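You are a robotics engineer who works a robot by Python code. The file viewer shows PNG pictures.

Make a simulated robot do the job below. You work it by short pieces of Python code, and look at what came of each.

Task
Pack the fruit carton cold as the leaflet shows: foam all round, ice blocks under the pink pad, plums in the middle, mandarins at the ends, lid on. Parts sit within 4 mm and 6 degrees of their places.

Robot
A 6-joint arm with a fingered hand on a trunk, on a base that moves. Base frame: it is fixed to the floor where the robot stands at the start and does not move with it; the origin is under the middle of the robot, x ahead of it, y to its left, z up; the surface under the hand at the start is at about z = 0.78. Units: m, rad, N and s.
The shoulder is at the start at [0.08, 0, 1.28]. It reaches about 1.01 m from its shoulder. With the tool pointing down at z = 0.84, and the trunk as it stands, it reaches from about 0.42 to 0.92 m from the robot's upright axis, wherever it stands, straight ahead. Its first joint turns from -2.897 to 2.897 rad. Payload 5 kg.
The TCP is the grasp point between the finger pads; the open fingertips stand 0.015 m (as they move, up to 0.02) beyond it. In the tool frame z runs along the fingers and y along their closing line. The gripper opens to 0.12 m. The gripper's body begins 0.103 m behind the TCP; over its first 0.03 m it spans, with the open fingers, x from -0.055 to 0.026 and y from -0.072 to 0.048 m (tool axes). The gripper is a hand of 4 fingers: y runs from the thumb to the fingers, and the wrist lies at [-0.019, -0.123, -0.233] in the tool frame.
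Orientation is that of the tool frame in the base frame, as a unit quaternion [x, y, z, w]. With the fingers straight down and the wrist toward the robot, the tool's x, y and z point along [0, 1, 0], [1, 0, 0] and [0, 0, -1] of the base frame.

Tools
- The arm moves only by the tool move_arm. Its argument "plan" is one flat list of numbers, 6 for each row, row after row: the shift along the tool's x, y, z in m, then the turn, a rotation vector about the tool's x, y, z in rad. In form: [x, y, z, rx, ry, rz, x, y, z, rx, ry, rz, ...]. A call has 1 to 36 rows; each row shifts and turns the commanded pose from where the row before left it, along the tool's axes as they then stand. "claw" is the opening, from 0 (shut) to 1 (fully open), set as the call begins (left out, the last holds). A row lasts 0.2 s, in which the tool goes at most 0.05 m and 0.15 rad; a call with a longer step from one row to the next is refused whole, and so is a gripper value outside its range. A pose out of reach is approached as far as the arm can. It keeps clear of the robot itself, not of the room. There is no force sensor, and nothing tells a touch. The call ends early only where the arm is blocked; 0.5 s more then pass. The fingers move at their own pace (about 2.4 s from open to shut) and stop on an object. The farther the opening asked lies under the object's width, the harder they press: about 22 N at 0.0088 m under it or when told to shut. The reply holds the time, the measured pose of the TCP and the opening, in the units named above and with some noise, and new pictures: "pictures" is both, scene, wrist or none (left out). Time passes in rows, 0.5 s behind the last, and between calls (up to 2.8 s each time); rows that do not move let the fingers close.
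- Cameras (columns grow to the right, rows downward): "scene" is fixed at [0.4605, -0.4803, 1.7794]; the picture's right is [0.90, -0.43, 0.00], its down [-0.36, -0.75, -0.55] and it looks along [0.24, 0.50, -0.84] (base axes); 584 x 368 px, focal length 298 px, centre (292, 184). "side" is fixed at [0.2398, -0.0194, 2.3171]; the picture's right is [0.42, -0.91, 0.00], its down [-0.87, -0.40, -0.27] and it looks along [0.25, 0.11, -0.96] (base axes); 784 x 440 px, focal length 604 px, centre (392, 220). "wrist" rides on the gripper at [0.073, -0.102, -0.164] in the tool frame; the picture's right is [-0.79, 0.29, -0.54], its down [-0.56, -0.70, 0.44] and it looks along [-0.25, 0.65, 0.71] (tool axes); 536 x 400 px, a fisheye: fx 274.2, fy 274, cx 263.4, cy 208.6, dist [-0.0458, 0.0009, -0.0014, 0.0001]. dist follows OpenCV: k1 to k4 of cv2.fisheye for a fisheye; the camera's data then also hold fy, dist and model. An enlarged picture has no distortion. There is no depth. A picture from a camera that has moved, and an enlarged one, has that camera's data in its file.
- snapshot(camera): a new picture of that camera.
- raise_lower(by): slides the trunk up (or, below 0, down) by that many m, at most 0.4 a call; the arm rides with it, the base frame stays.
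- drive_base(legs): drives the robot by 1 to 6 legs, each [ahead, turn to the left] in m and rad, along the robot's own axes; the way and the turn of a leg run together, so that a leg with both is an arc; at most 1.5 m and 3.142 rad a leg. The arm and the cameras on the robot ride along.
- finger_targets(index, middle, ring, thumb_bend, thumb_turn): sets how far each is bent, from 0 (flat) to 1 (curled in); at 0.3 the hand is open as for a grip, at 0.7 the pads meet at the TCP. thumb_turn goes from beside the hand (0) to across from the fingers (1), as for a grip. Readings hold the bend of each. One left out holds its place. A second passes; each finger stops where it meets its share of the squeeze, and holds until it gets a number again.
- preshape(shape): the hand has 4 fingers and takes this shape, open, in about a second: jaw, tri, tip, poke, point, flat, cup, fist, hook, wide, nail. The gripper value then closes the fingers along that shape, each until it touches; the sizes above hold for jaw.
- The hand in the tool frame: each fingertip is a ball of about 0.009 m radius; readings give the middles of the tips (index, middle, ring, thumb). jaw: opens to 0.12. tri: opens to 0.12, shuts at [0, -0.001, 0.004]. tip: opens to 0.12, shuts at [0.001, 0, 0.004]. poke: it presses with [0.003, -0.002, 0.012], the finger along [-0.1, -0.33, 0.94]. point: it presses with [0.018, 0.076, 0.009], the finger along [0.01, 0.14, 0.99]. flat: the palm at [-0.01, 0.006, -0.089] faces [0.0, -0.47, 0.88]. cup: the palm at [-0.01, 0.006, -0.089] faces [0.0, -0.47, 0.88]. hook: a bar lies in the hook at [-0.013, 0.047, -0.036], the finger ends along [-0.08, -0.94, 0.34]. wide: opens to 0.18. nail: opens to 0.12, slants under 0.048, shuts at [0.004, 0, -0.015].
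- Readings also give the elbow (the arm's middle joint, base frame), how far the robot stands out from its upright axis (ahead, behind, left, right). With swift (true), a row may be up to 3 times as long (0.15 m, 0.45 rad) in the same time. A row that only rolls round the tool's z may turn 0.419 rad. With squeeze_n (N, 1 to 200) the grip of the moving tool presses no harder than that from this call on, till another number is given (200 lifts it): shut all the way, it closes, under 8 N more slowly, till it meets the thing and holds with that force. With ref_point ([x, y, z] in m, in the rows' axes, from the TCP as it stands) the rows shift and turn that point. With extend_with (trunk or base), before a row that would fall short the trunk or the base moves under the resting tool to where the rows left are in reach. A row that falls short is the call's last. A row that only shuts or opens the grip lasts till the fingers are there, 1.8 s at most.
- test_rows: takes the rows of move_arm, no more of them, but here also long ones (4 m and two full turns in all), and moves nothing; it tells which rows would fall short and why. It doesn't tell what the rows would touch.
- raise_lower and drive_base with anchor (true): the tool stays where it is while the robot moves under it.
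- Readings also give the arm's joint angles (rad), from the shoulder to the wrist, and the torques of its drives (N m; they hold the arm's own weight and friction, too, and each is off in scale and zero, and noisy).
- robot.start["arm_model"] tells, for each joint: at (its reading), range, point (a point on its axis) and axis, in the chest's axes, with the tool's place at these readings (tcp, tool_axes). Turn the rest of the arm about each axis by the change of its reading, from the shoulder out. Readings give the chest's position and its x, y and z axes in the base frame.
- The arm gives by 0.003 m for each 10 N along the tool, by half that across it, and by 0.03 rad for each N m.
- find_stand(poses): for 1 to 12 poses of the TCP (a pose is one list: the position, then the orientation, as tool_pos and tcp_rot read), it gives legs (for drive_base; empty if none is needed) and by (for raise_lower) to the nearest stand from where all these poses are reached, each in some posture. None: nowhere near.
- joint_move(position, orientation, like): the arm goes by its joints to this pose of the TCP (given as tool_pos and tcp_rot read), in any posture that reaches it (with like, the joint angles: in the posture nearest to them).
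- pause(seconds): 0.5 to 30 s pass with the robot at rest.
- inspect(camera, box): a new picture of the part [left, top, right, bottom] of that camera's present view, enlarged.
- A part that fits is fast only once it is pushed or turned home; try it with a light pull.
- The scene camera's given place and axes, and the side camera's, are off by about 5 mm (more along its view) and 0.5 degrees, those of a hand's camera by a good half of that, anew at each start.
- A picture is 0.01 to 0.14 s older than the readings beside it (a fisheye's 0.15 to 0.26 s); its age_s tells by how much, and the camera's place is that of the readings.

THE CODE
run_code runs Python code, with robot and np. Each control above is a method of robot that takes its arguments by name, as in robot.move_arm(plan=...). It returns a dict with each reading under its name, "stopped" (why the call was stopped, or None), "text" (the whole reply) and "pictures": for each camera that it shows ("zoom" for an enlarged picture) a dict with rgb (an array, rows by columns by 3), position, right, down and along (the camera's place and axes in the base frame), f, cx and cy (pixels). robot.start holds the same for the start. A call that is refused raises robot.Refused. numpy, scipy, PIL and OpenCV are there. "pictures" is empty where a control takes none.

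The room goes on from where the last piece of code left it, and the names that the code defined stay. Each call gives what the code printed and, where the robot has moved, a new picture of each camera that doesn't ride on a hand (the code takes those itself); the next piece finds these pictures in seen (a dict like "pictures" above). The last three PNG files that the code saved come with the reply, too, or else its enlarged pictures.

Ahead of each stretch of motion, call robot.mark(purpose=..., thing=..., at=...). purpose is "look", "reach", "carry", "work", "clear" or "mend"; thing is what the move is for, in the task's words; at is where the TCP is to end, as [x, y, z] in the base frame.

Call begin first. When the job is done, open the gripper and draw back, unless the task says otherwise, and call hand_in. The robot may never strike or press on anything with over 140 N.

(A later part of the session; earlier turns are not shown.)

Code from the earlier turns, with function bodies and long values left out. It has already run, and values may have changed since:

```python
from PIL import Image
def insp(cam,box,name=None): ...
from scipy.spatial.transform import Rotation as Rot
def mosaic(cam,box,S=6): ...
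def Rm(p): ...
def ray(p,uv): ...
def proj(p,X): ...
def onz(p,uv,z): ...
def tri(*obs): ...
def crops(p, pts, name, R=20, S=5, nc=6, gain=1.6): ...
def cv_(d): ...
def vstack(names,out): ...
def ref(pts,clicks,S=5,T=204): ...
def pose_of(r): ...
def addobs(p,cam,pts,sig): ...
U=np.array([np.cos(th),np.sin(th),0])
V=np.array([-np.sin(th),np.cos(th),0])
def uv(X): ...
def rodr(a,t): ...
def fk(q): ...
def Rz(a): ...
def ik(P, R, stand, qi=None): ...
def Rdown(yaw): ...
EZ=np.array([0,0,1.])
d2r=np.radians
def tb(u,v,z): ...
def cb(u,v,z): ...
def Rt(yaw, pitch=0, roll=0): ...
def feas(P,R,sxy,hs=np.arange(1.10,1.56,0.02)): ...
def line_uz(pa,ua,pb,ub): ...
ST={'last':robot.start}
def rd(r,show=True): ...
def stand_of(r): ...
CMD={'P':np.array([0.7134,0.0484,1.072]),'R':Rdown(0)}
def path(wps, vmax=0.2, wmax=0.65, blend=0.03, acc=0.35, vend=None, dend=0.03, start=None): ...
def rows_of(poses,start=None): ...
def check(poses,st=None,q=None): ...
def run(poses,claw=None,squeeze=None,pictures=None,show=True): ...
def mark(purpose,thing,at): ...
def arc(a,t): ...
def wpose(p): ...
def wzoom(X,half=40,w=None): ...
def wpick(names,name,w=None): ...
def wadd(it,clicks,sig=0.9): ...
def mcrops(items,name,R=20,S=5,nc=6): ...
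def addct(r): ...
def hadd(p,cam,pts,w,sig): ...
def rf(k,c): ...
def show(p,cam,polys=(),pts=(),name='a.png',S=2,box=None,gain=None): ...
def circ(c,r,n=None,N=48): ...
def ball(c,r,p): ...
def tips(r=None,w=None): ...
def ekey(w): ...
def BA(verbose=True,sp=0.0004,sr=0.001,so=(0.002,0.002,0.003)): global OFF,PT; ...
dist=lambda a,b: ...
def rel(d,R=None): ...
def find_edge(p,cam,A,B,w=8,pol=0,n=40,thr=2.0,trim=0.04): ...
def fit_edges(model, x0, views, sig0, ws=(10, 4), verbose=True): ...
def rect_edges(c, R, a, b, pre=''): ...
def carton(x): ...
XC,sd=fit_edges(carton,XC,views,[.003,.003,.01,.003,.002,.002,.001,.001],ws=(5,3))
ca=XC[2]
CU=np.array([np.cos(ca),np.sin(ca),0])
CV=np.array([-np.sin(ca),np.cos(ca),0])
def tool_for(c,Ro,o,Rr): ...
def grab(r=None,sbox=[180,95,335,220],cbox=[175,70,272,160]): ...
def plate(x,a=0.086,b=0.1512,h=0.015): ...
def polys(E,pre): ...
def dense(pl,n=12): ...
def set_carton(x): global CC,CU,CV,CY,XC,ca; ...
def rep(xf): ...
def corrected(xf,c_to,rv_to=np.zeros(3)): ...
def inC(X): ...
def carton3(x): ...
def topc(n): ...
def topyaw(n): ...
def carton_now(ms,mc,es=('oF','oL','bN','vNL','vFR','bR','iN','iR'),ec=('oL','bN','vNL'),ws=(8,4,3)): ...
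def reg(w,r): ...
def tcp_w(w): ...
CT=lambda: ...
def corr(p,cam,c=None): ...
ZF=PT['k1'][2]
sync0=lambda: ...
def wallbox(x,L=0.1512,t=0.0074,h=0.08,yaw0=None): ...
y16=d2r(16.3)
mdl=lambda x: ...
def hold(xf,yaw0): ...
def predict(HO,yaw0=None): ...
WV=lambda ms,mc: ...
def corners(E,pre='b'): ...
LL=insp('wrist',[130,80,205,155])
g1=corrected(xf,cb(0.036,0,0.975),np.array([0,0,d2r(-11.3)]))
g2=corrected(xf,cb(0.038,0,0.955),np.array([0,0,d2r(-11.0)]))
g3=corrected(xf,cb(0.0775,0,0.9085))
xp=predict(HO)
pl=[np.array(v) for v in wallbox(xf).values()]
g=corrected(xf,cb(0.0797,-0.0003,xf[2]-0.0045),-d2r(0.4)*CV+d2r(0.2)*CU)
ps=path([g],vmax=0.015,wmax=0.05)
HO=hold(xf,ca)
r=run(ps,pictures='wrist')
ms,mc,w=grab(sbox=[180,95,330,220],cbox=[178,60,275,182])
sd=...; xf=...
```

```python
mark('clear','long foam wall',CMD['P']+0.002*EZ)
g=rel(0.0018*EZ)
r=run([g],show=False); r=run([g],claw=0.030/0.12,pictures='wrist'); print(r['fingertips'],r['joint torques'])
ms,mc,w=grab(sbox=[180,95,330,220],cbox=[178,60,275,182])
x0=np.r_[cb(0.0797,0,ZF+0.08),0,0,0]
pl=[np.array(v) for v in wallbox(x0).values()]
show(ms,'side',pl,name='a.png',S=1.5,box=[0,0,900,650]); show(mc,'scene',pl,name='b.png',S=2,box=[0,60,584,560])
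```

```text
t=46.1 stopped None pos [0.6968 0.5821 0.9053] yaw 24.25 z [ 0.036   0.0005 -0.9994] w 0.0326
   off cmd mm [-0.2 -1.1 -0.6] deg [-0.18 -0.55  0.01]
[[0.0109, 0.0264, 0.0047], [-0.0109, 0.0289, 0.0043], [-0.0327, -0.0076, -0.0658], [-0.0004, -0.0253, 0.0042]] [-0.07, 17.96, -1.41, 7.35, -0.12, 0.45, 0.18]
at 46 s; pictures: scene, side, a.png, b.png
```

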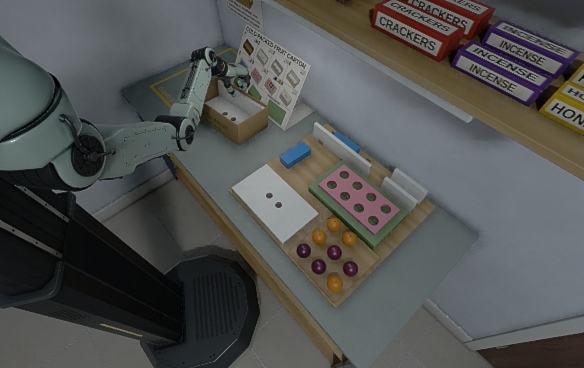

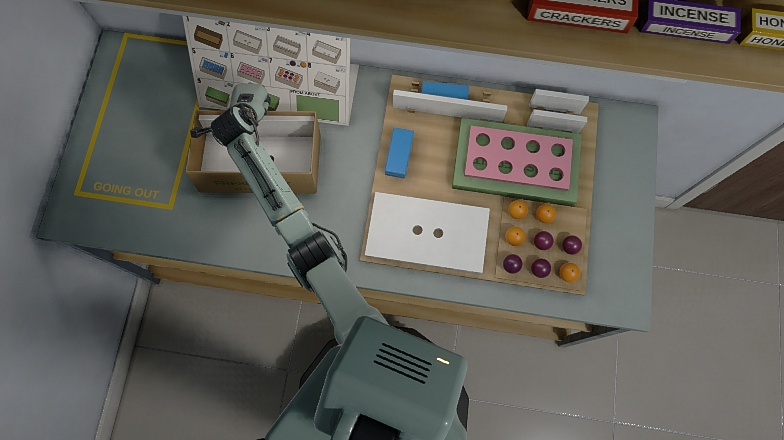

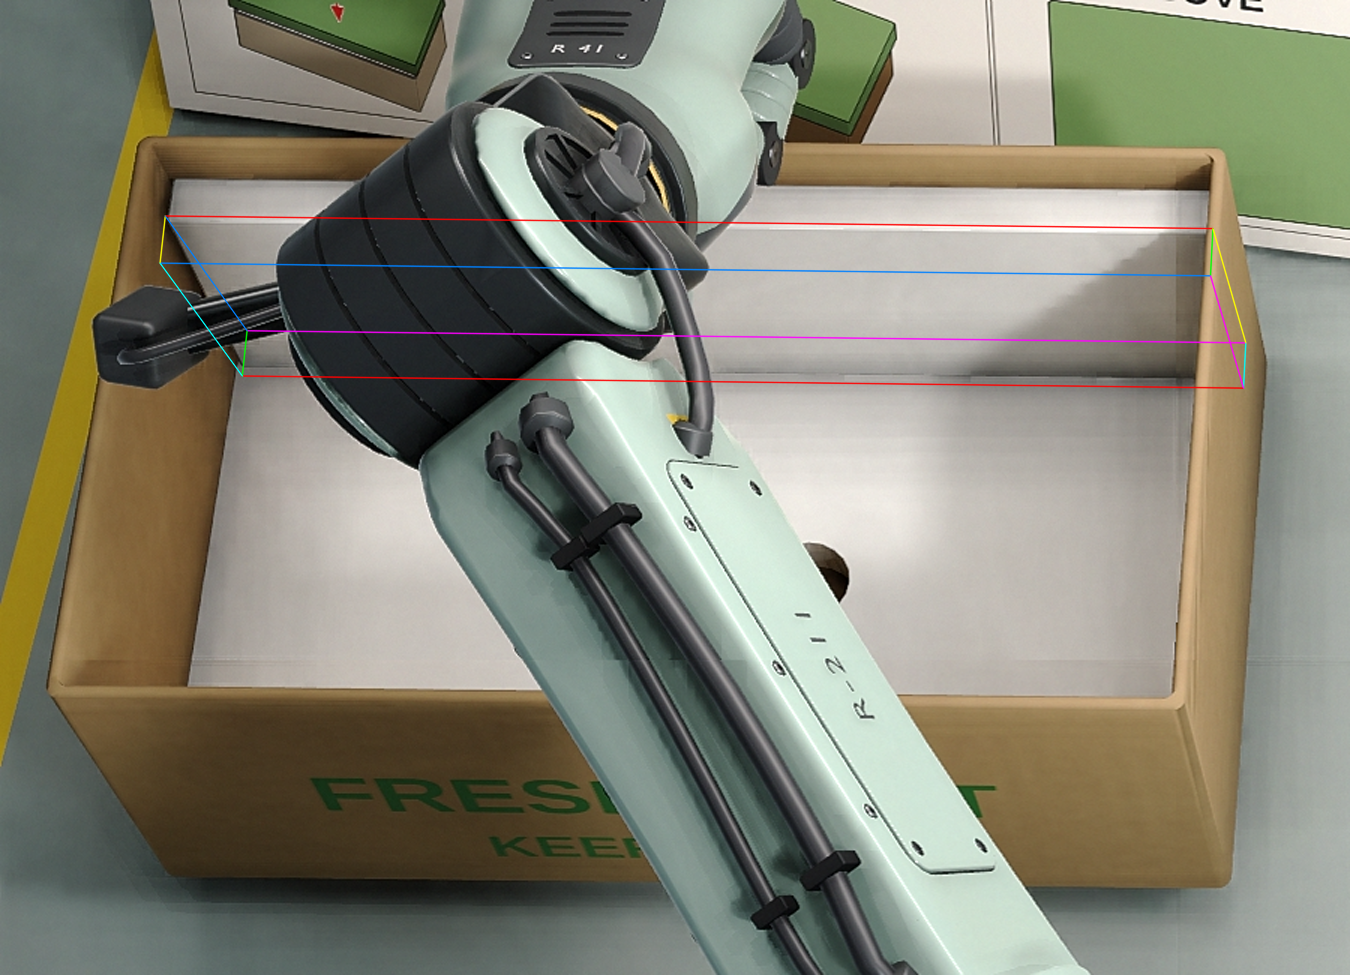

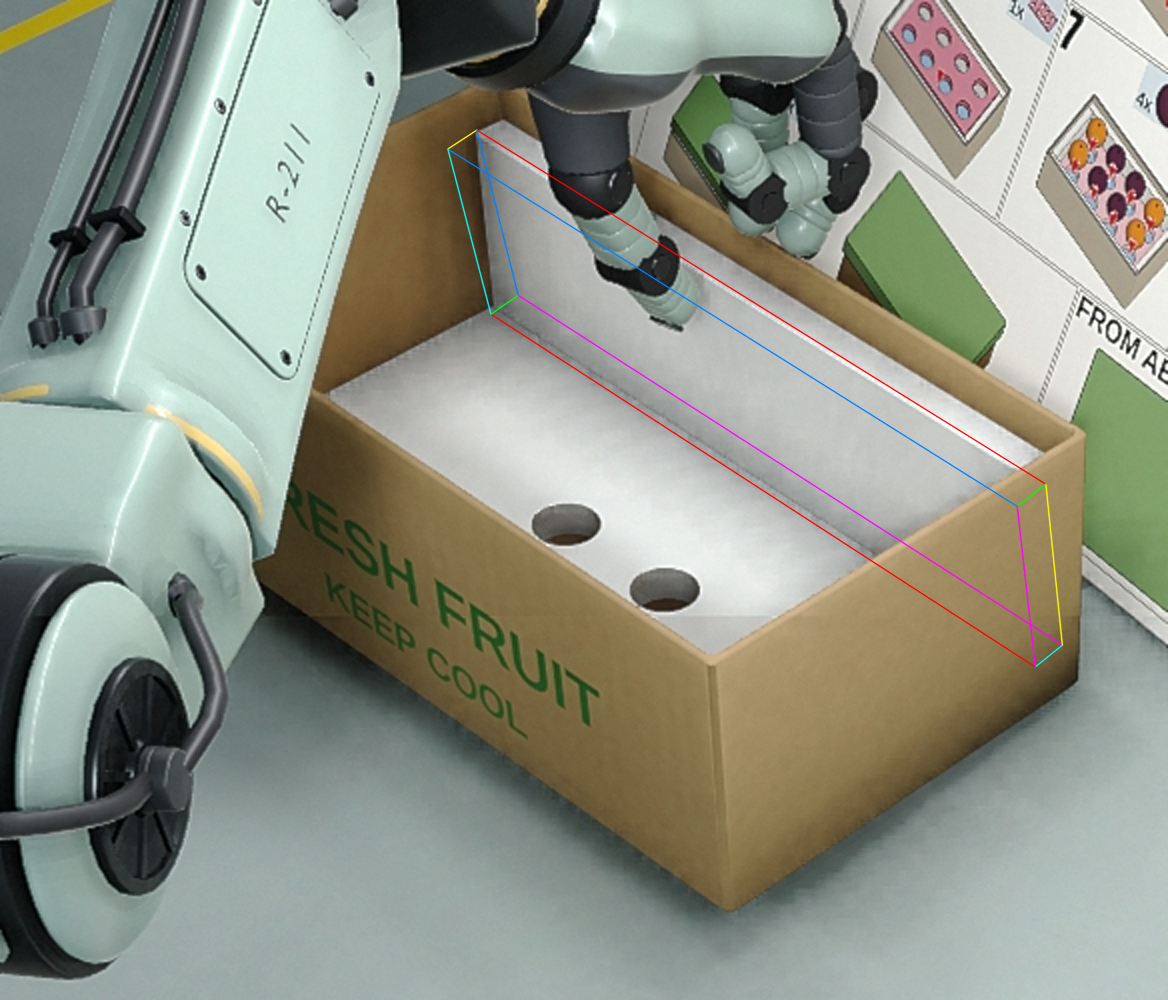

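```python
def carton_t(x):
    E=carton([0,0,0,XC[3]-XC[7],XC[4],XC[5],XC[6],0]); piv=np.array([XC[4],0,0]); Rr=rodr(np.array([0,1.,0]),x[3])
    f=lambda X: Rz(x[2])@(Rr@(X-piv)+piv)+np.array([x[0],x[1],XC[7]])
    return {k:(f(a),f(b)) for k,(a,b) in E.items()}
xt,sd=fit_edges(carton_t,[*XC[:3],d2r(7.3)],[(ms,'side',dict(oF=0,bN=0,vNL=0,vFR=0,bR=0,iN=0),0.7),(mc,'scene',dict(bN=0,bR=0,vFR=0,iN=0,iR=0),0.5)],[.003,.003,.02,.05],ws=(12,5,3)); print(xt-np.r_[XC[:3],0],np.degrees(xt[3]))
E=carton_t(xt); print(inC(E['oF'][0]),inC(E['oF'][1]),inC(E['bN'][0]),[np.round(inC(t),1) for t in tips()])
show(mc,'scene',[np.array(v) for k,v in E.items() if k[0] in 'ob'],name='b.png',S=1.5,box=[0,60,584,560])
```

```text
si:oF(n22 0.1/0.4) si:bN(n26 -0.5/0.2) si:vNL(n40 -0.2/0.1) si:vFR(n40 0.1/0.1) si:bR(n40 0.9/0.2) si:iN(n26 -0.3/0.5) sc:bN(n35 -0.3/0.3) sc:bR(n40 -0.5/0.3) sc:vFR(n39 -1.1/0.4) sc:iN(n28 0.4/0.4) sc:iR(n39 0.4/0.3)
[0.0003 0.0003 0.0008 0.1337] 7.658818601789977
[105.8294 155.5011 890.0433] [ 106.0906 -154.9728  890.0433] [ -88.2672 -155.1363  800.9898] [array([104.5,  11.8, 901.3]), array([106.9, -10. , 902.1]), array([ 68.1, -30.7, 971.3]), array([ 52.8,   0.7, 900.3])]
at 46 s; pictures: b.png
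```

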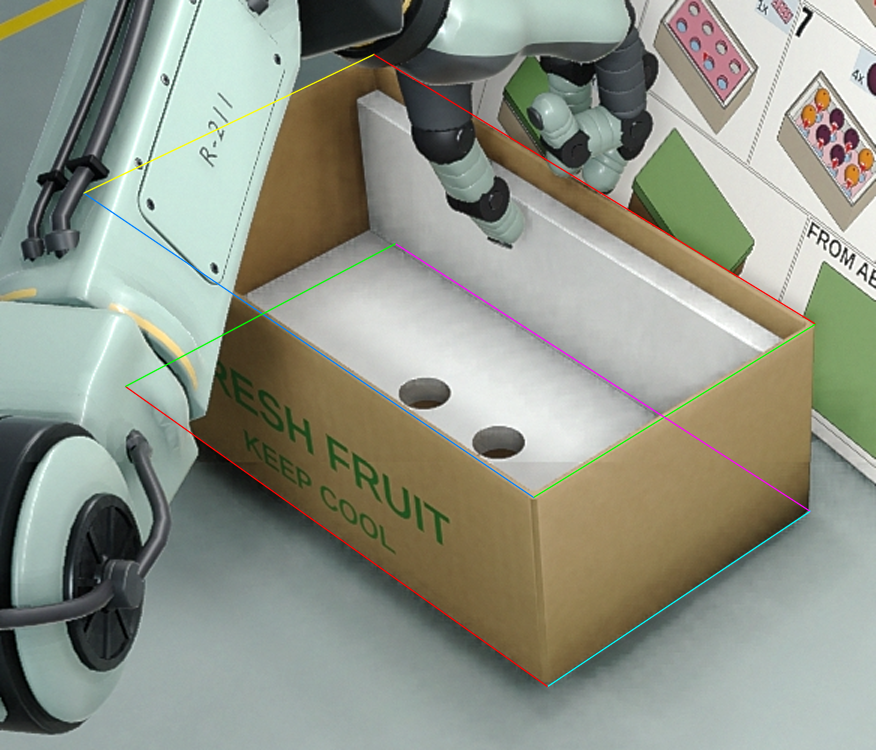

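```python
g=rel(-0.0155*CU+0.0009*EZ)
mark('mend','carton',g[0])
ps=path([g],vmax=0.014,acc=0.05); r=run(ps+[g]); print(r['joint torques'])
ms,mc,w=grab(sbox=[180,95,330,220],cbox=[178,60,275,182])
xt,sd=fit_edges(carton_t,[*XC[:3],d2r(0.3)],[(ms,'side',dict(oF=0,bN=0,vNL=0,vFR=0,bR=0,iN=0),0.7),(mc,'scene',dict(bN=0,bR=0,vFR=0,iN=0,iR=0),0.5)],[.003,.003,.02,.05],ws=(12,5,3)); print(xt-np.r_[XC[:3],0],np.degrees(xt[3]))
pl=[np.array(v) for v in wallbox(x0).values()]
show(ms,'side',pl,name='a.png',S=1.3,box=[0,0,900,650])
```

```text
t=48.2 stopped None pos [0.684  0.5761 0.9088] yaw 24.35 z [ 0.041   0.0045 -0.9991] w 0.0307
   off cmd mm [ 1.1 -0.7  2. ] deg [ 0.05 -0.83  0.11]
[-0.71, 16.44, -1.39, 6.59, 0.59, -0.03, 0.14]
si:oF(n22 0.7/0.6) si:bN(n29 -0.1/0.4) si:vNL(n39 0.0/0.2) si:vFR(n39 -0.3/0.1) si:bR(n40 0.7/0.2) si:iN(n28 -0.5/0.4) sc:bN(n35 0.1/0.1) sc:bR(n40 -0.4/0.1) sc:vFR(n40 -0.8/0.5) sc:iN(n28 0.4/0.1) sc:iR(n40 0.5/0.3)
[-0.0002  0.0002  0.001   0.0017] 0.09626290623102832
at 48 s; pictures: scene, side, a.png
```

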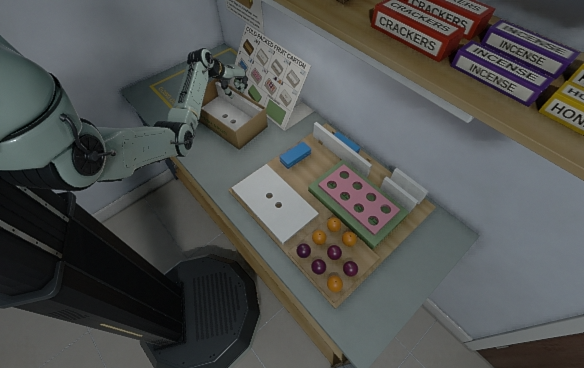

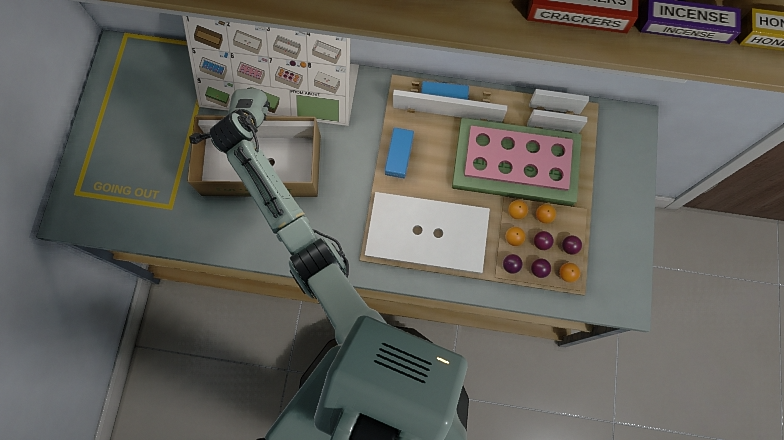

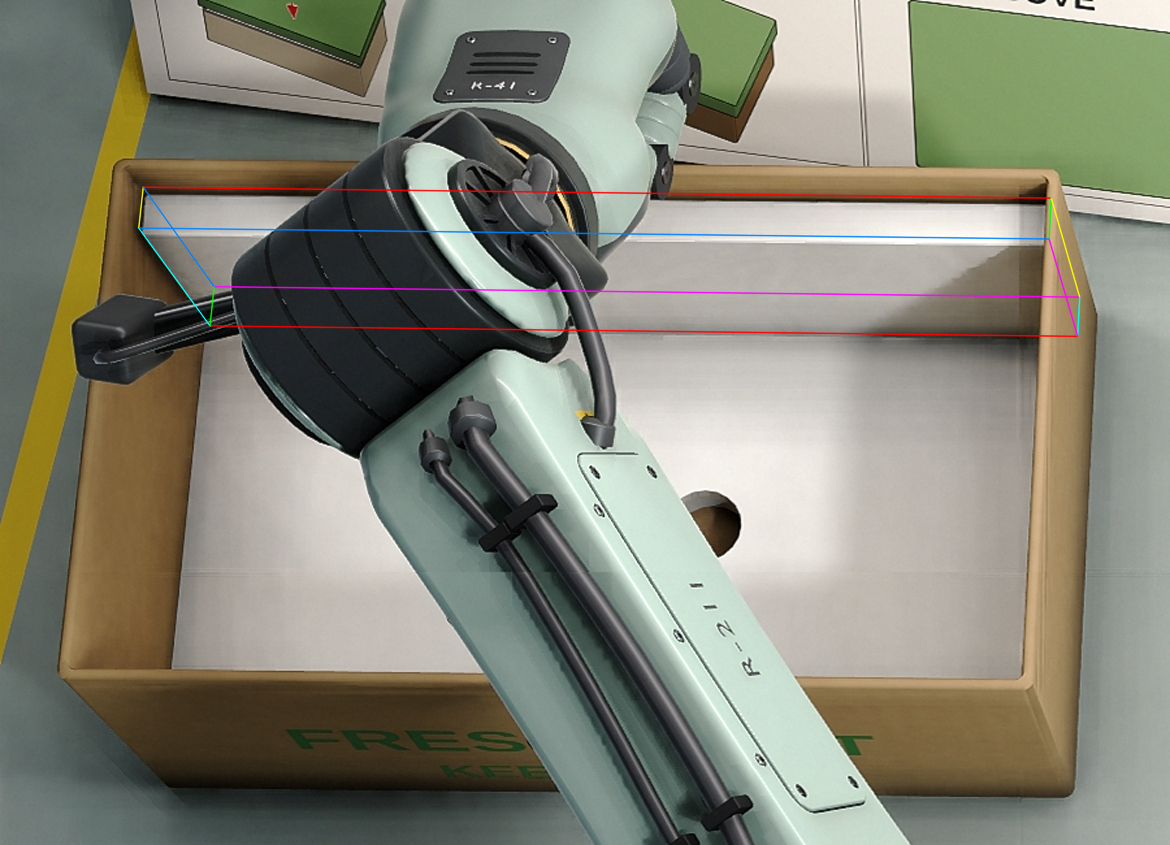

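```python
def true_cmd():
    t=robot.test_rows(plan=[0,0,0,0,0,0]); import ast,re
    T=np.array(ast.literal_eval(re.search(r'\[\[.*\]\]',t['text']).group(0))); return T,t
T,t=true_cmd(); print(t.keys()); P,R=pose_of(ST['last']); print('measured - test', np.round(1000*(tips()-T),1)); print('mine - test',np.round(1000*(np.array(ST['last']['fingertips'])@CMD['R'].T+CMD['P']-T),1))
```

```text
dict_keys(['stopped', 'text', 'every row is in reach', 'fingertips at the last pose, as now bent (base frame)', 'pictures'])
measured - test [[ 2.8  0.2  5.6]
 [ 1.9 -0.2  5.5]
 [ 1.9 -0.1  5.7]
 [ 2.3 -0.7  4.6]]
mine - test [[1.7 0.8 3.4]
 [0.8 0.4 3.1]
 [1.6 0.6 3.7]
 [1.1 0.  3. ]]
at 48 s; pictures: scene, side
```

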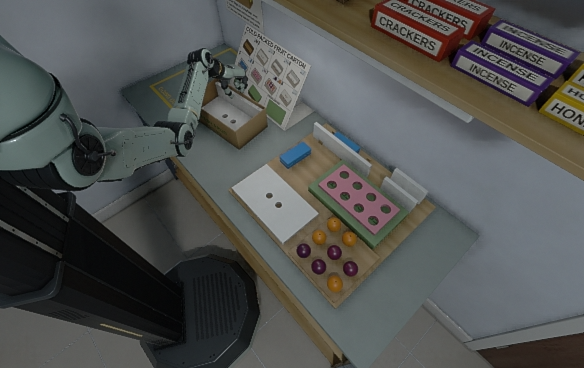

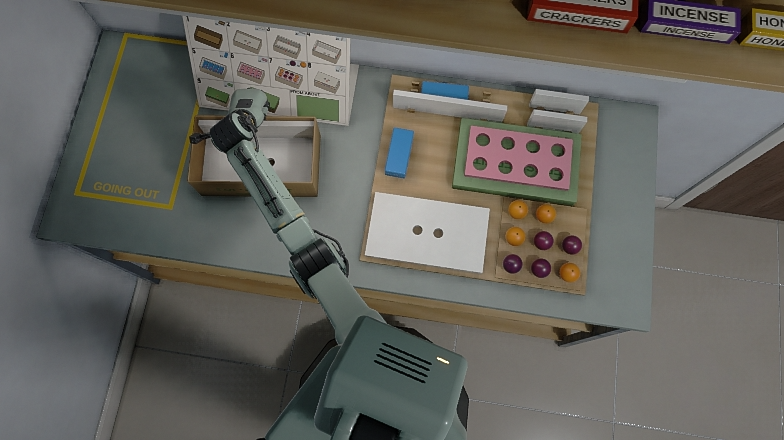

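```python
KEY='fingertips at the last pose, as now bent (base frame)'
def resync():
    F=np.array(ST['last']['fingertips']); A=[];B=[]
    for d in ([0.7,0,0],[-0.7,0,0],[0,0.7,0],[0,-0.7,0],[0,0,-0.7],[0,0,0]):
        t=robot.test_rows(plan=d+[0,0,0])
        if KEY in t: A.append(F+d); B.append(np.array(t[KEY]))
    A=np.vstack(A);B=np.vstack(B); R=Rot.align_vectors(B-B.mean(0),A-A.mean(0))[0].as_matrix(); P=B.mean(0)-R@A.mean(0)
    print(len(A),'true - mine mm',np.round(1000*(P-CMD['P']),1),'deg',np.round(np.degrees(Rot.from_matrix(R@CMD['R'].T).as_rotvec()),2)); CMD['P'],CMD['R']=P,R
resync()
c=topc('w1'); Rg=Rt(17.5); G=(c-0.0005*EZ-0.0015*U,Rg)
wps=[(CMD['P']+0.035*EZ,CMD['R']),(tb(.83,.08,.945),Rt(20)),(G[0]+0.06*EZ,Rg),G]
mark('reach','long foam wall',G[0])
ps=path(wps,blend=0.025,vend=0.05,dend=0.025); check(ps)
r=run(ps,claw=0.034/0.12,pictures='wrist'); print(r['fingertips'],pose_of(r)[0]-c)
ZT=insp('wrist',[195,185,325,335]); T=tips()
show(ZT,'wrist',[dense(a) for a in polys(wallbox(np.r_[c,0,0,0],yaw0=d2r(16.3)),'t')]+[ball(T[i],0.009,ZT) for i in (0,1,3)],name='b.png',S=1.5)
ms=mosaic('side',[180,100,330,220]); mc=mosaic('scene',[178,70,275,160])
carton_now(ms,mc,ec=('oF','oL','bN','bR','vNL','vFR','iN','iR'))
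xf,sd=fit_edges(wallbox,x0,[(ms,'side',dict(tF=0,tL=0,bN=0,tN=0,vNL=0),0.6),(mc,'scene',dict(tF=0,bN=0,vNL=0,tN=0,tL=0),0.5)],[.002,.002,.002,.03,.03,.03],ws=(6,4,3)); rep(xf); corners(wallbox(xf),'t')
show(ms,'side',[np.array(v) for v in wallbox(xf).values()],name='a.png',S=1.5,box=[0,0,900,600])
```

```text
24 true - mine mm [-0.9 -0.5 -3.2] deg [-0.19 -0.19  0.1 ]
rows 20 max err 0.0000 min elbow bend 0.97 min j6 -1.47 elbow z min 1.04 max dq 0.12
t=53.4 stopped None pos [0.9726 0.155  0.8654] yaw 17.66 z [ 0.002 -0.004 -1.   ] w 0.033
   off cmd mm [-1.3  1.5 -1.4] deg [-0.23 -0.12  0.16]
[[0.0113, 0.0263, 0.0048], [-0.0111, 0.0249, 0.0043], [-0.0327, -0.0076, -0.0658], [-0.0001, -0.0266, 0.0035]] [-0.0027  0.0011 -0.0019]
si:oF(n36 0.4/0.6) si:oL(n40 0.8/0.1) si:bN(n40 0.3/0.2) si:vNL(n40 1.1/0.7) si:vFR(n40 0.1/0.1) si:bR(n40 1.2/0.2) si:iN(n40 -0.8/0.4) si:iR(n36 -0.7/0.8) sc:oF(n37 0.0/0.4) sc:oL(n40 -0.4/0.1) sc:bN(n37 0.3/0.1) sc:bR(n39 -0.3/0.1) sc:vNL(n40 -0.4/0.1) sc:vFR(n39 -0.8/0.5) sc:iN(n40 0.1/0.2) sc:iR(n40 0.3/0.4)
carton moved mm [0.23 0.5 ] deg 0.06
si:tF(n40 -0.0/0.2) si:tL(n40 0.2/0.2) si:bN(n38 0.0/0.3) si:tN(n37 -0.1/0.3) si:vNL(n40 0.4/0.3) sc:tF(n40 -0.2/0.1) sc:bN(n31 -0.1/0.2) sc:vNL(n40 -0.1/0.3) sc:tN(n40 0.2/0.2) sc:tL(n40 0.0/0.1)
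centre in carton axes mm 77.9 -1.1 z 0.8745 tilts about far/left axis, yaw (deg) 0.15 -0.89 0.05
t FL [ 85.2 150.1 875. ]  t FR [  85.5 -152.3  874.2]  t NR [  70.7 -152.4  874. ]  t NL [ 70.4 150.  874.7]
at 53 s; pictures: scene, side, b.png, a.png
```

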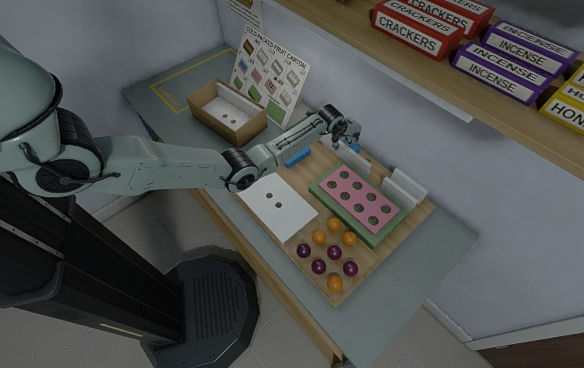

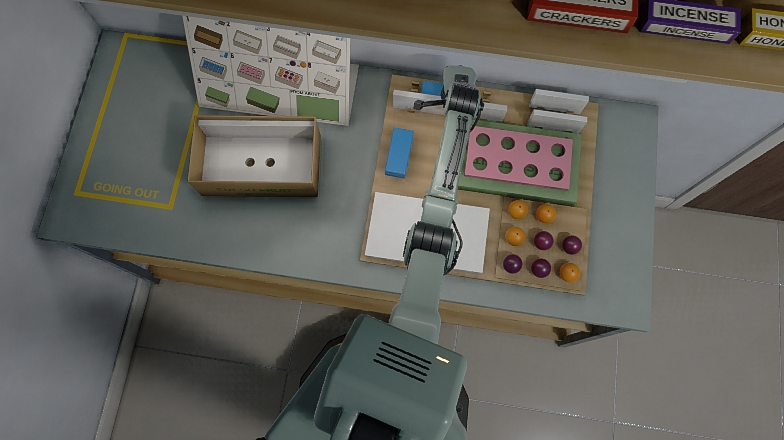

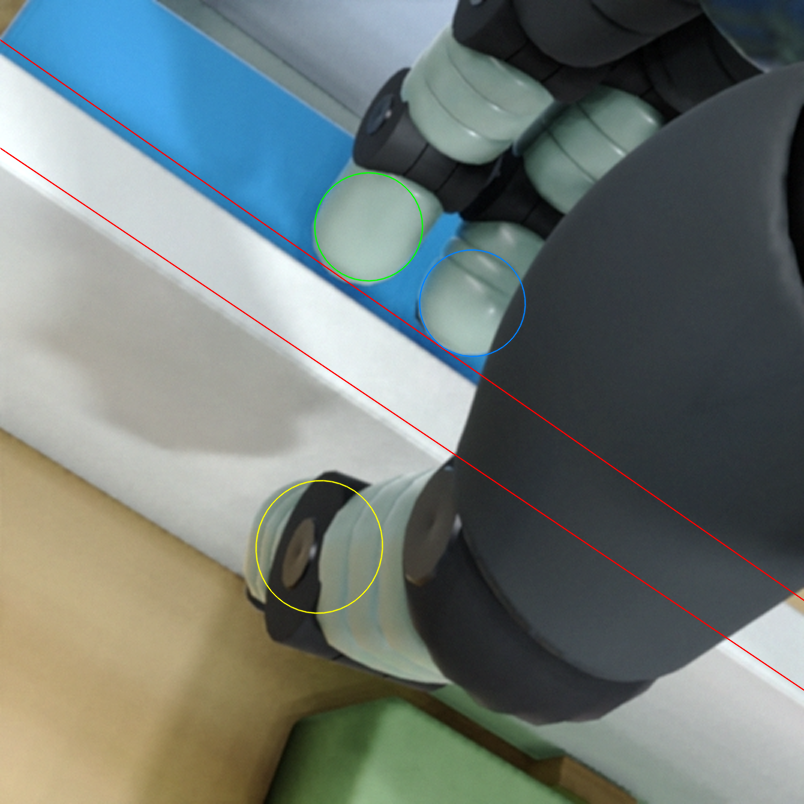

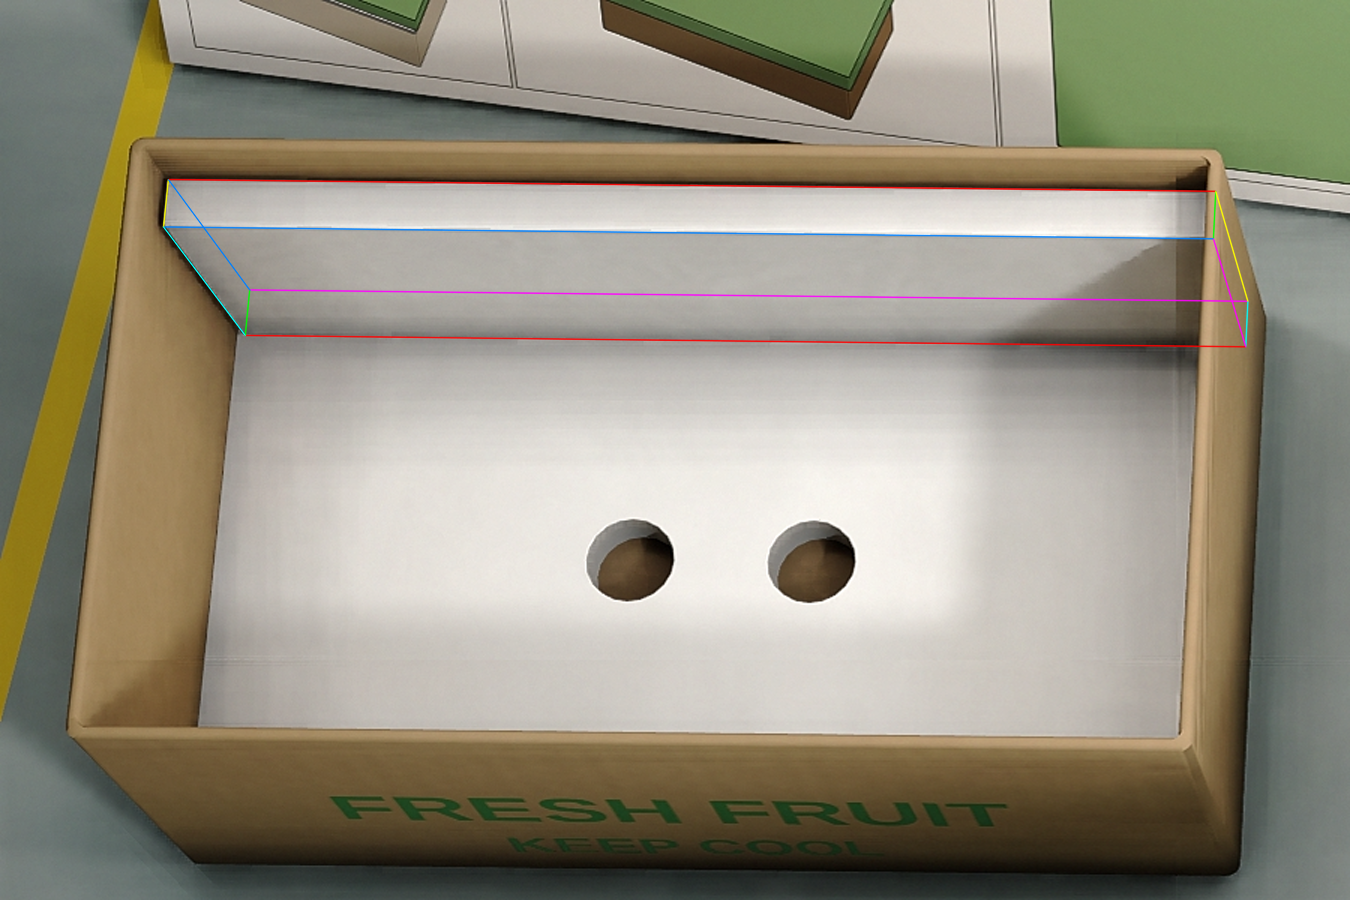

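```python
mark('reach','long foam wall',G[0])
r=run([G],claw=0,squeeze=8,pictures='wrist'); print(r['fingertips'],r['joint torques']); w=r['pictures']['wrist']
ms=mosaic('side',[383,75,513,148]); mc=mosaic('scene',[300,110,397,190])
x0=np.r_[c,0,0,0]
xf,sd=fit_edges(mdl,x0,[(ms,'side',dict(tF=0,tN=0,tL=0,tR=0,vNL=0,vNR=0,bN=0),0.6),(mc,'scene',dict(tF=0,tN=0,tR=0,tL=0,vFR=0,vNL=0),0.5)],[.003,.003,.002,.05,.05,.05],ws=(10,4,3)); print(xf-x0,np.degrees(xf[3:]))
pl=[np.array(v) for v in mdl(xf).values()]
show(ms,'side',pl,name='a.png',S=1.5); show(mc,'scene',pl,name='b.png',S=1.5,box=[0,0,584,480])
HO=hold(xf,y16); print(HO[0],np.degrees(Rot.from_matrix(HO[1]@Rdown(0)).as_rotvec()))
```

```text
t=54.9 stopped None pos [0.9728 0.155  0.8655] yaw 17.66 z [ 0.002 -0.004 -1.   ] w 0.0102
   off cmd mm [-1.1  1.5 -1.3] deg [-0.23 -0.12  0.16]
[[0.0113, 0.0149, 0.0047], [-0.011, 0.0148, 0.0045], [-0.0333, -0.008, -0.0669], [-0.0004, -0.015, 0.0037]] [0.51, 20.6, -1.34, 9.76, 0.4, 0.85, 0.13]
si:tF(n32 0.1/0.3) si:tN(n31 -0.3/0.4) si:tL(n40 0.0/0.2) si:tR(n40 -1.2/0.2) si:vNL(n36 1.3/0.9) si:vNR(n40 0.4/1.2) si:bN(n32 0.3/1.4) sc:tF(n28 -0.4/0.8) sc:tN(n25 0.3/0.8) sc:tR(n40 0.1/0.2) sc:tL(n40 0.7/0.7) sc:vFR(n40 0.7/0.4) sc:vNL(n12 -0.9/0.7)
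[-0.0024 -0.0012  0.0036  0.0265 -0.0194  0.0186] [ 1.5177 -1.1116  1.0658]
[-0.0023 -0.0006 -0.0054] [-1.4629  1.3795  0.2965]
at 55 s; pictures: scene, side, a.png, b.png
```

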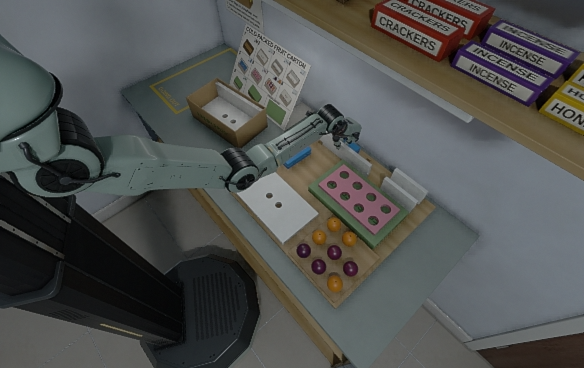

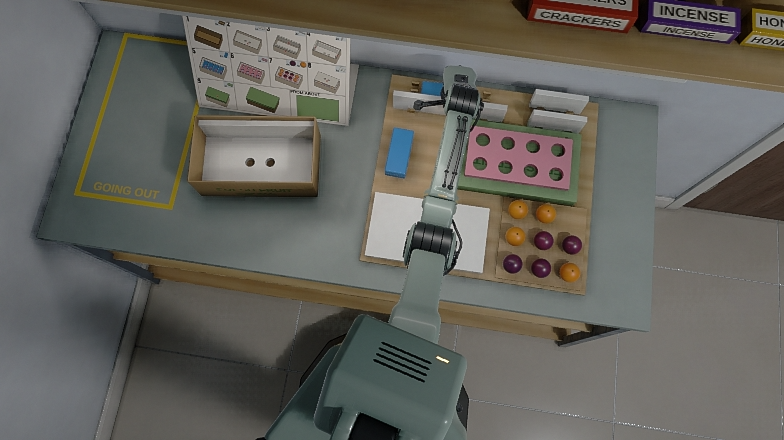

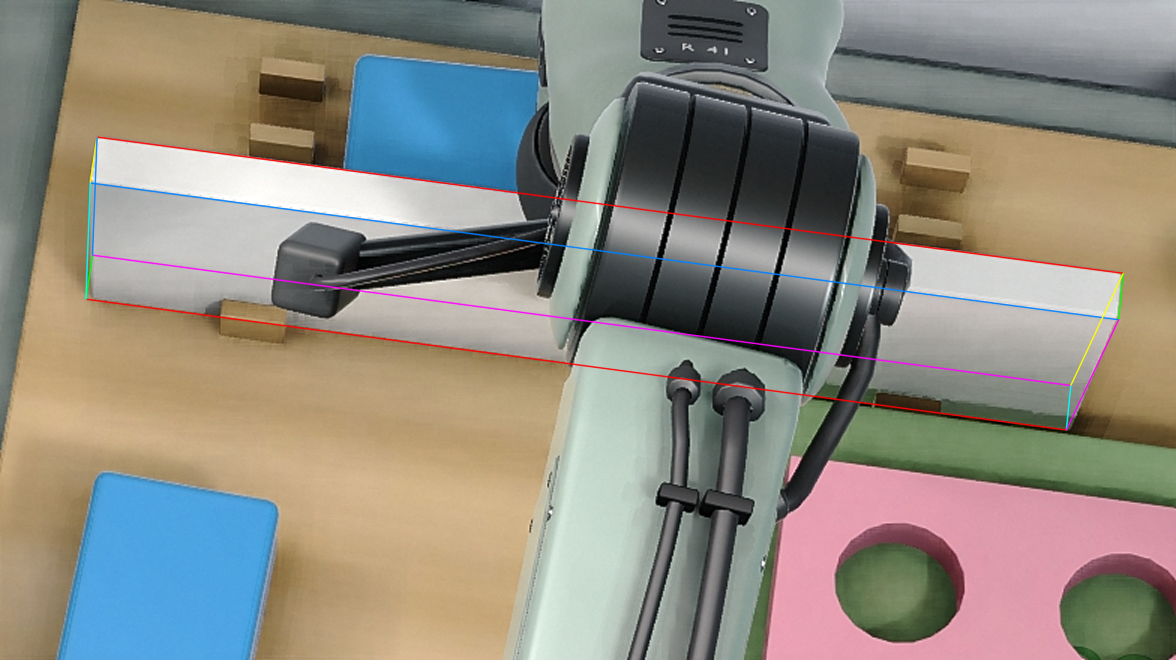

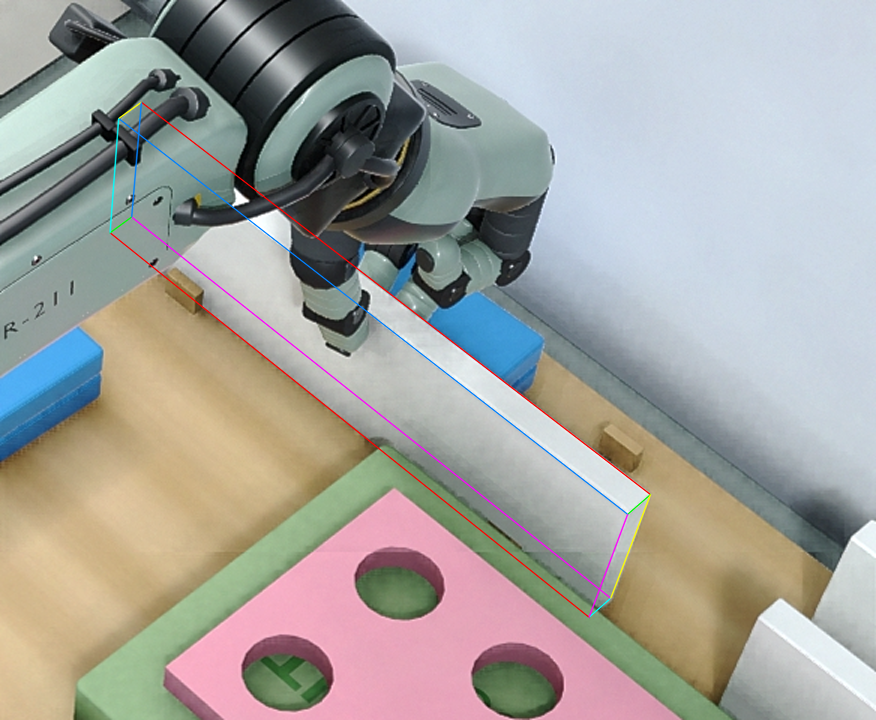

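```python
HO=hold(np.r_[c-0.0015*U+0.001*EZ,0,0,d2r(1.1)],y16); P0,R0g=CMD['P'].copy(),CMD['R'].copy()
H=tool_for(cb(-0.038,0,0.984),Rz(ca-d2r(12)),*HO)
mark('carry','long foam wall',H[0])
ps=path([(P0+0.075*EZ,R0g),(tb(.87,-0.04,0.992),R0g),(H[0]+0.008*EZ-0.04*V+0.01*U,H[1]),H],vmax=0.18,blend=0.03,acc=0.25); ps.append(ps[-1]); check(ps)
r=run(ps,pictures='wrist'); print(r['fingertips'])
ms,mc,w=grab(sbox=[175,100,335,220],cbox=[178,60,275,182])
xp=predict(HO)
xf,sd=fit_edges(wallbox,xp,WV(ms,mc),[.003,.003,.003,.05,.05,.05],ws=(12,5,3)); rep(xf); rep(xp); corners(wallbox(xf))
pl=[np.array(v) for v in wallbox(xf).values()]
show(ms,'side',pl,name='a.png',S=1.3,box=[0,0,1000,620]); show(mc,'scene',pl,name='b.png',S=1.5,box=[0,0,584,560]); show(w,'wrist',[dense(a) for a in pl],name='c.png',S=1.5)
```

```text
rows 22 max err 0.0000 min elbow bend 0.99 min j6 -1.69 elbow z min 1.04 max dq 0.16
t=59.7 stopped None pos [0.5899 0.5343 0.9813] yaw 12.91 z [-0.0041 -0.0019 -1.    ] w 0.0104
   off cmd mm [-0.8 -1.1  0.1] deg [0.13 0.33 0.18]
[[0.0108, 0.014, 0.0053], [-0.0108, 0.0144, 0.0042], [-0.0329, -0.005, -0.0784], [-0.0004, -0.015, 0.0037]]
si:tF(n27 -0.2/0.5) si:tL(n40 -1.1/0.3) si:vNL(n36 0.4/0.7) si:bN(n26 -0.6/0.2) si:vFR(n40 -0.1/0.8) si:bR(n40 -0.8/0.1) sc:tF(n31 -0.4/0.2) sc:vFR(n29 -0.1/0.4) sc:bN(n38 -0.2/0.1) sc:vNL(n29 -1.1/0.4) sc:bR(n40 -0.2/0.1) sc:tN(n23 -0.5/0.7)
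centre in carton axes mm -37.9 2.6 z 0.9840 tilts about far/left axis, yaw (deg) -0.46 0.02 -11.93
centre in carton axes mm -39.2 -0.7 z 0.9841 tilts about far/left axis, yaw (deg) 0.23 0.27 -11.82
b FL [  0.5 148.4 902.8]  b FR [ -62.  -147.4  905.3]  b NR [ -76.5 -144.4  905.3]  b NL [-14.  151.5 902.8]
at 60 s; pictures: scene, side, a.png, b.png, c.png
```

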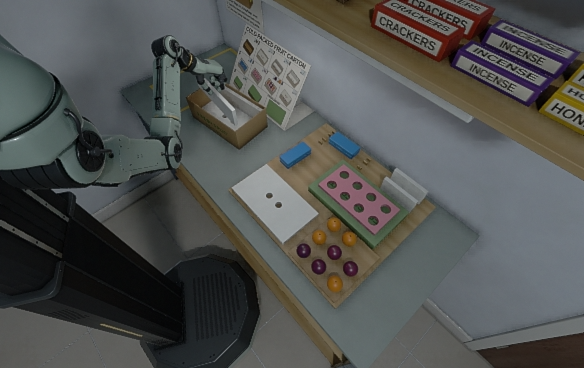

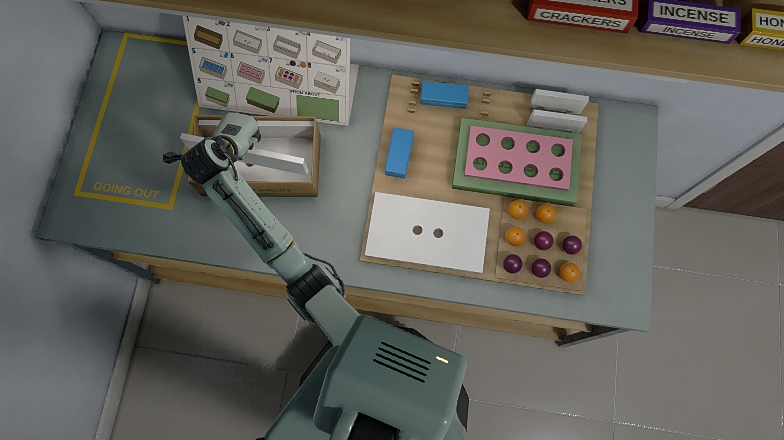

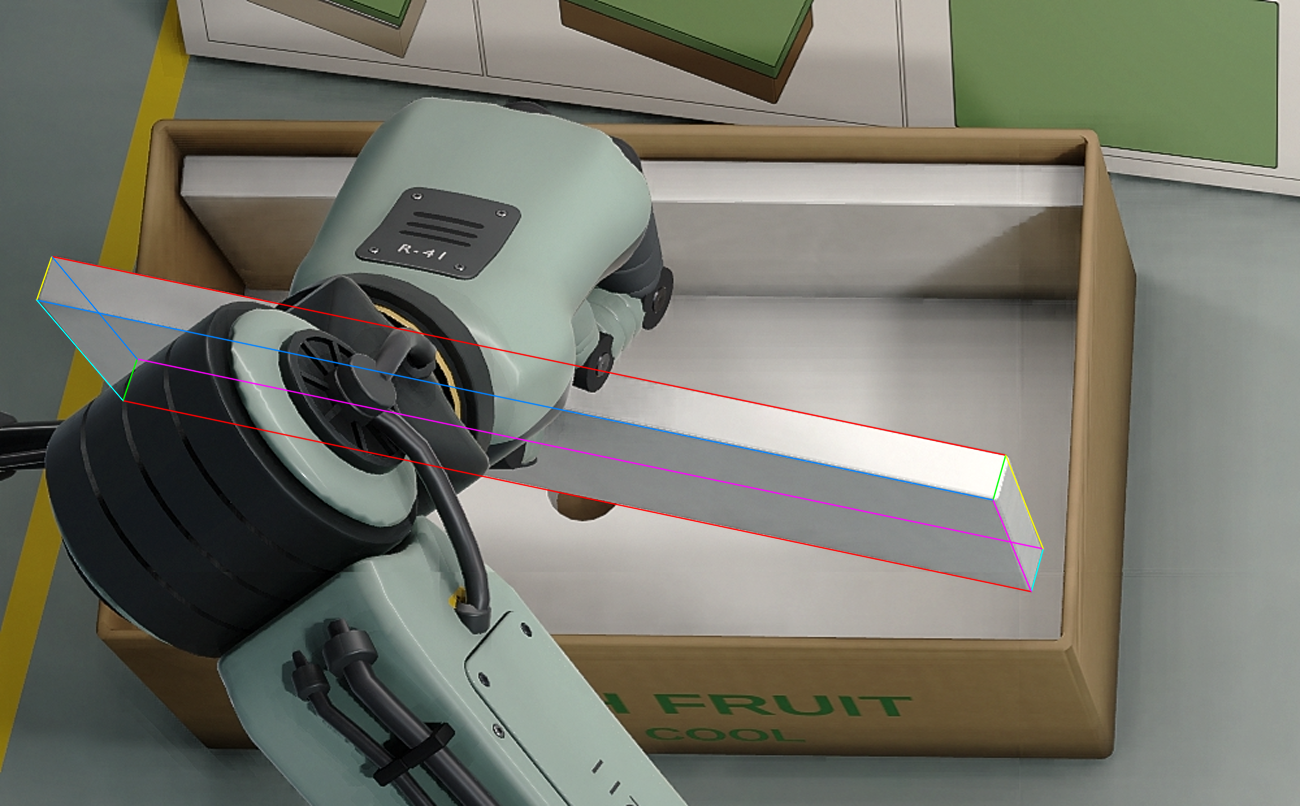

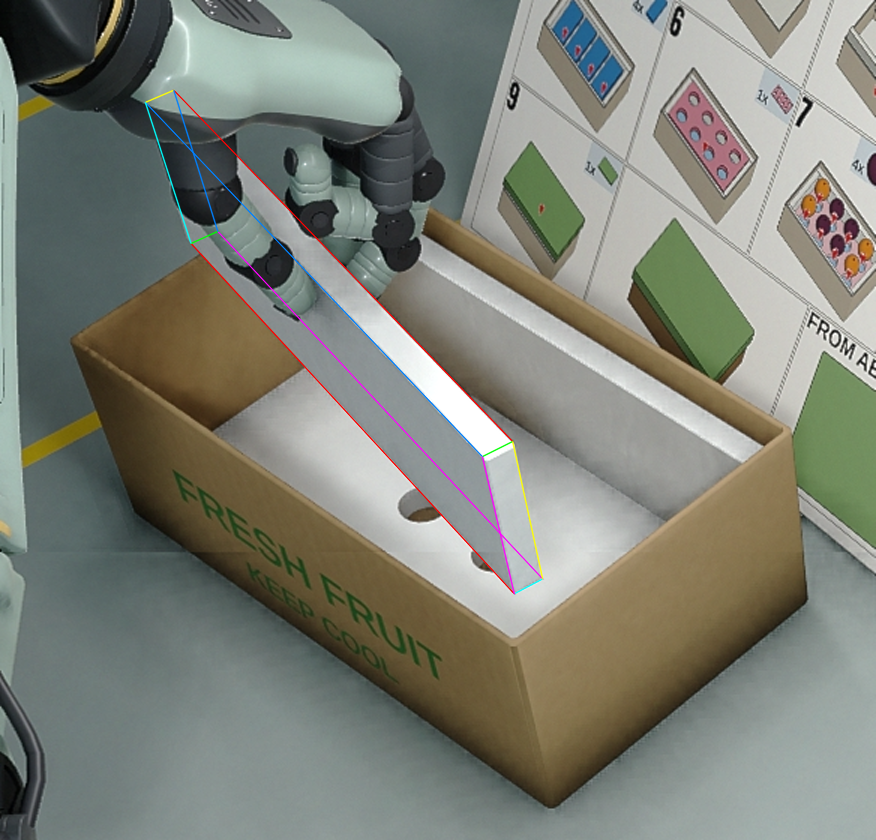

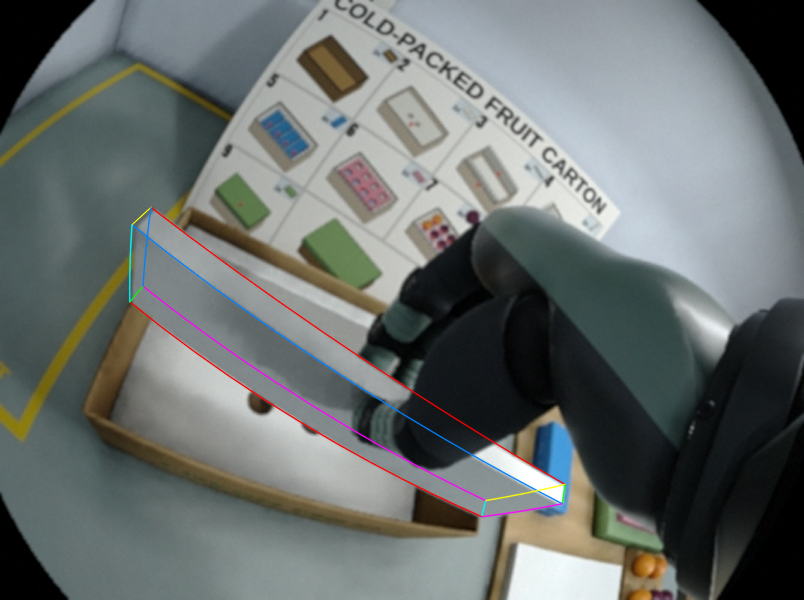

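```python
g1=corrected(xf,cb(-0.038,0.0003,0.975),np.array([0,0,d2r(-11.9)])); g2=corrected(xf,cb(-0.040,0.0003,0.957),np.array([0,0,d2r(-11.5)])); g3=corrected(xf,cb(-0.0785,0.0003,0.9135),d2r(0.5)*CV-d2r(0.3)*EZ)
mark('carry','long foam wall',g3[0])
ps=path([g1,g2,g3],vmax=0.06,wmax=0.25,blend=0.006); ps.append(ps[-1]); check(ps)
HO=hold(xf,ca)
r=run(ps,pictures='wrist'); print(r['fingertips'],r['joint torques'])
ms,mc,w=grab(sbox=[180,95,330,220],cbox=[178,60,275,182])
carton_now(ms,mc,es=('oF','oL','bN','vNL','vFR','bR'),ec=('oF','bN','vNL','bR','vFR'),ws=(5,3))
xp=predict(HO)
xf,sd=fit_edges(wallbox,xp,[(ms,'side',dict(tF=0,tL=0,tR=0,tN=0),0.6),(mc,'scene',dict(tF=0,tN=0,tR=0,tL=0),0.5)],[.002,.002,.002,.03,.01,.03],ws=(6,4,3)); rep(xf); rep(xp); corners(wallbox(xf))
pl=[np.array(v) for v in wallbox(xf).values()]
show(ms,'side',pl,name='a.png',S=1.5,box=[0,50,900,650]); show(mc,'scene',pl,name='b.png',S=2,box=[0,60,584,560]); show(w,'wrist',[dense(a) for a in pl],name='c.png',S=1.5)
```

```text
rows 9 max err 0.0000 min elbow bend 1.50 min j6 -1.65 elbow z min 1.04 max dq 0.03
t=61.7 stopped None pos [0.5542 0.5163 0.9105] yaw 24.24 z [-0.0034  0.0022 -1.    ] w 0.011
   off cmd mm [-0.7 -0.2 -0.1] deg [ 0.13 -0.34 -0.12]
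[[0.0108, 0.014, 0.0053], [-0.0108, 0.0144, 0.0042], [-0.0329, -0.005, -0.0784], [-0.0004, -0.015, 0.0037]] [0.6, 16.59, -1.92, 8.72, -0.85, 0.76, 0.19]
si:oF(n36 0.3/0.7) si:oL(n36 2.4/0.1) si:bN(n25 0.1/0.2) si:vNL(n31 0.8/0.3) si:vFR(n39 0.5/0.2) si:bR(n40 1.6/0.2) sc:oF(n37 0.1/0.4) sc:bN(n40 0.2/0.1) sc:vNL(n40 -0.2/0.1) sc:bR(n40 -0.1/0.0) sc:vFR(n39 -0.7/0.4)
carton moved mm [-0.17 -0.27] deg 0.05
si:tF(n28 -0.6/0.5) si:tL(n40 2.1/0.3) si:tR(n40 1.2/0.3) si:tN(n22 -0.1/0.4) sc:tF(n27 0.2/0.3) sc:tN(n25 -0.3/0.4) sc:tR(n40 -0.2/0.3) sc:tL(n33 -1.3/0.9)
centre in carton axes mm -77.1 1.3 z 0.9105 tilts about far/left axis, yaw (deg) -1.28 0.54 -0.80
centre in carton axes mm -78.0 1.6 z 0.9133 tilts about far/left axis, yaw (deg) -0.22 -0.15 -0.66
b FL [-68.4 150.5 827.1]  b FR [ -72.6 -151.8  833.9]  b NR [ -87.4 -151.6  834. ]  b NL [-83.2 150.7 827.2]
at 62 s; pictures: scene, side, a.png, b.png, c.png
```

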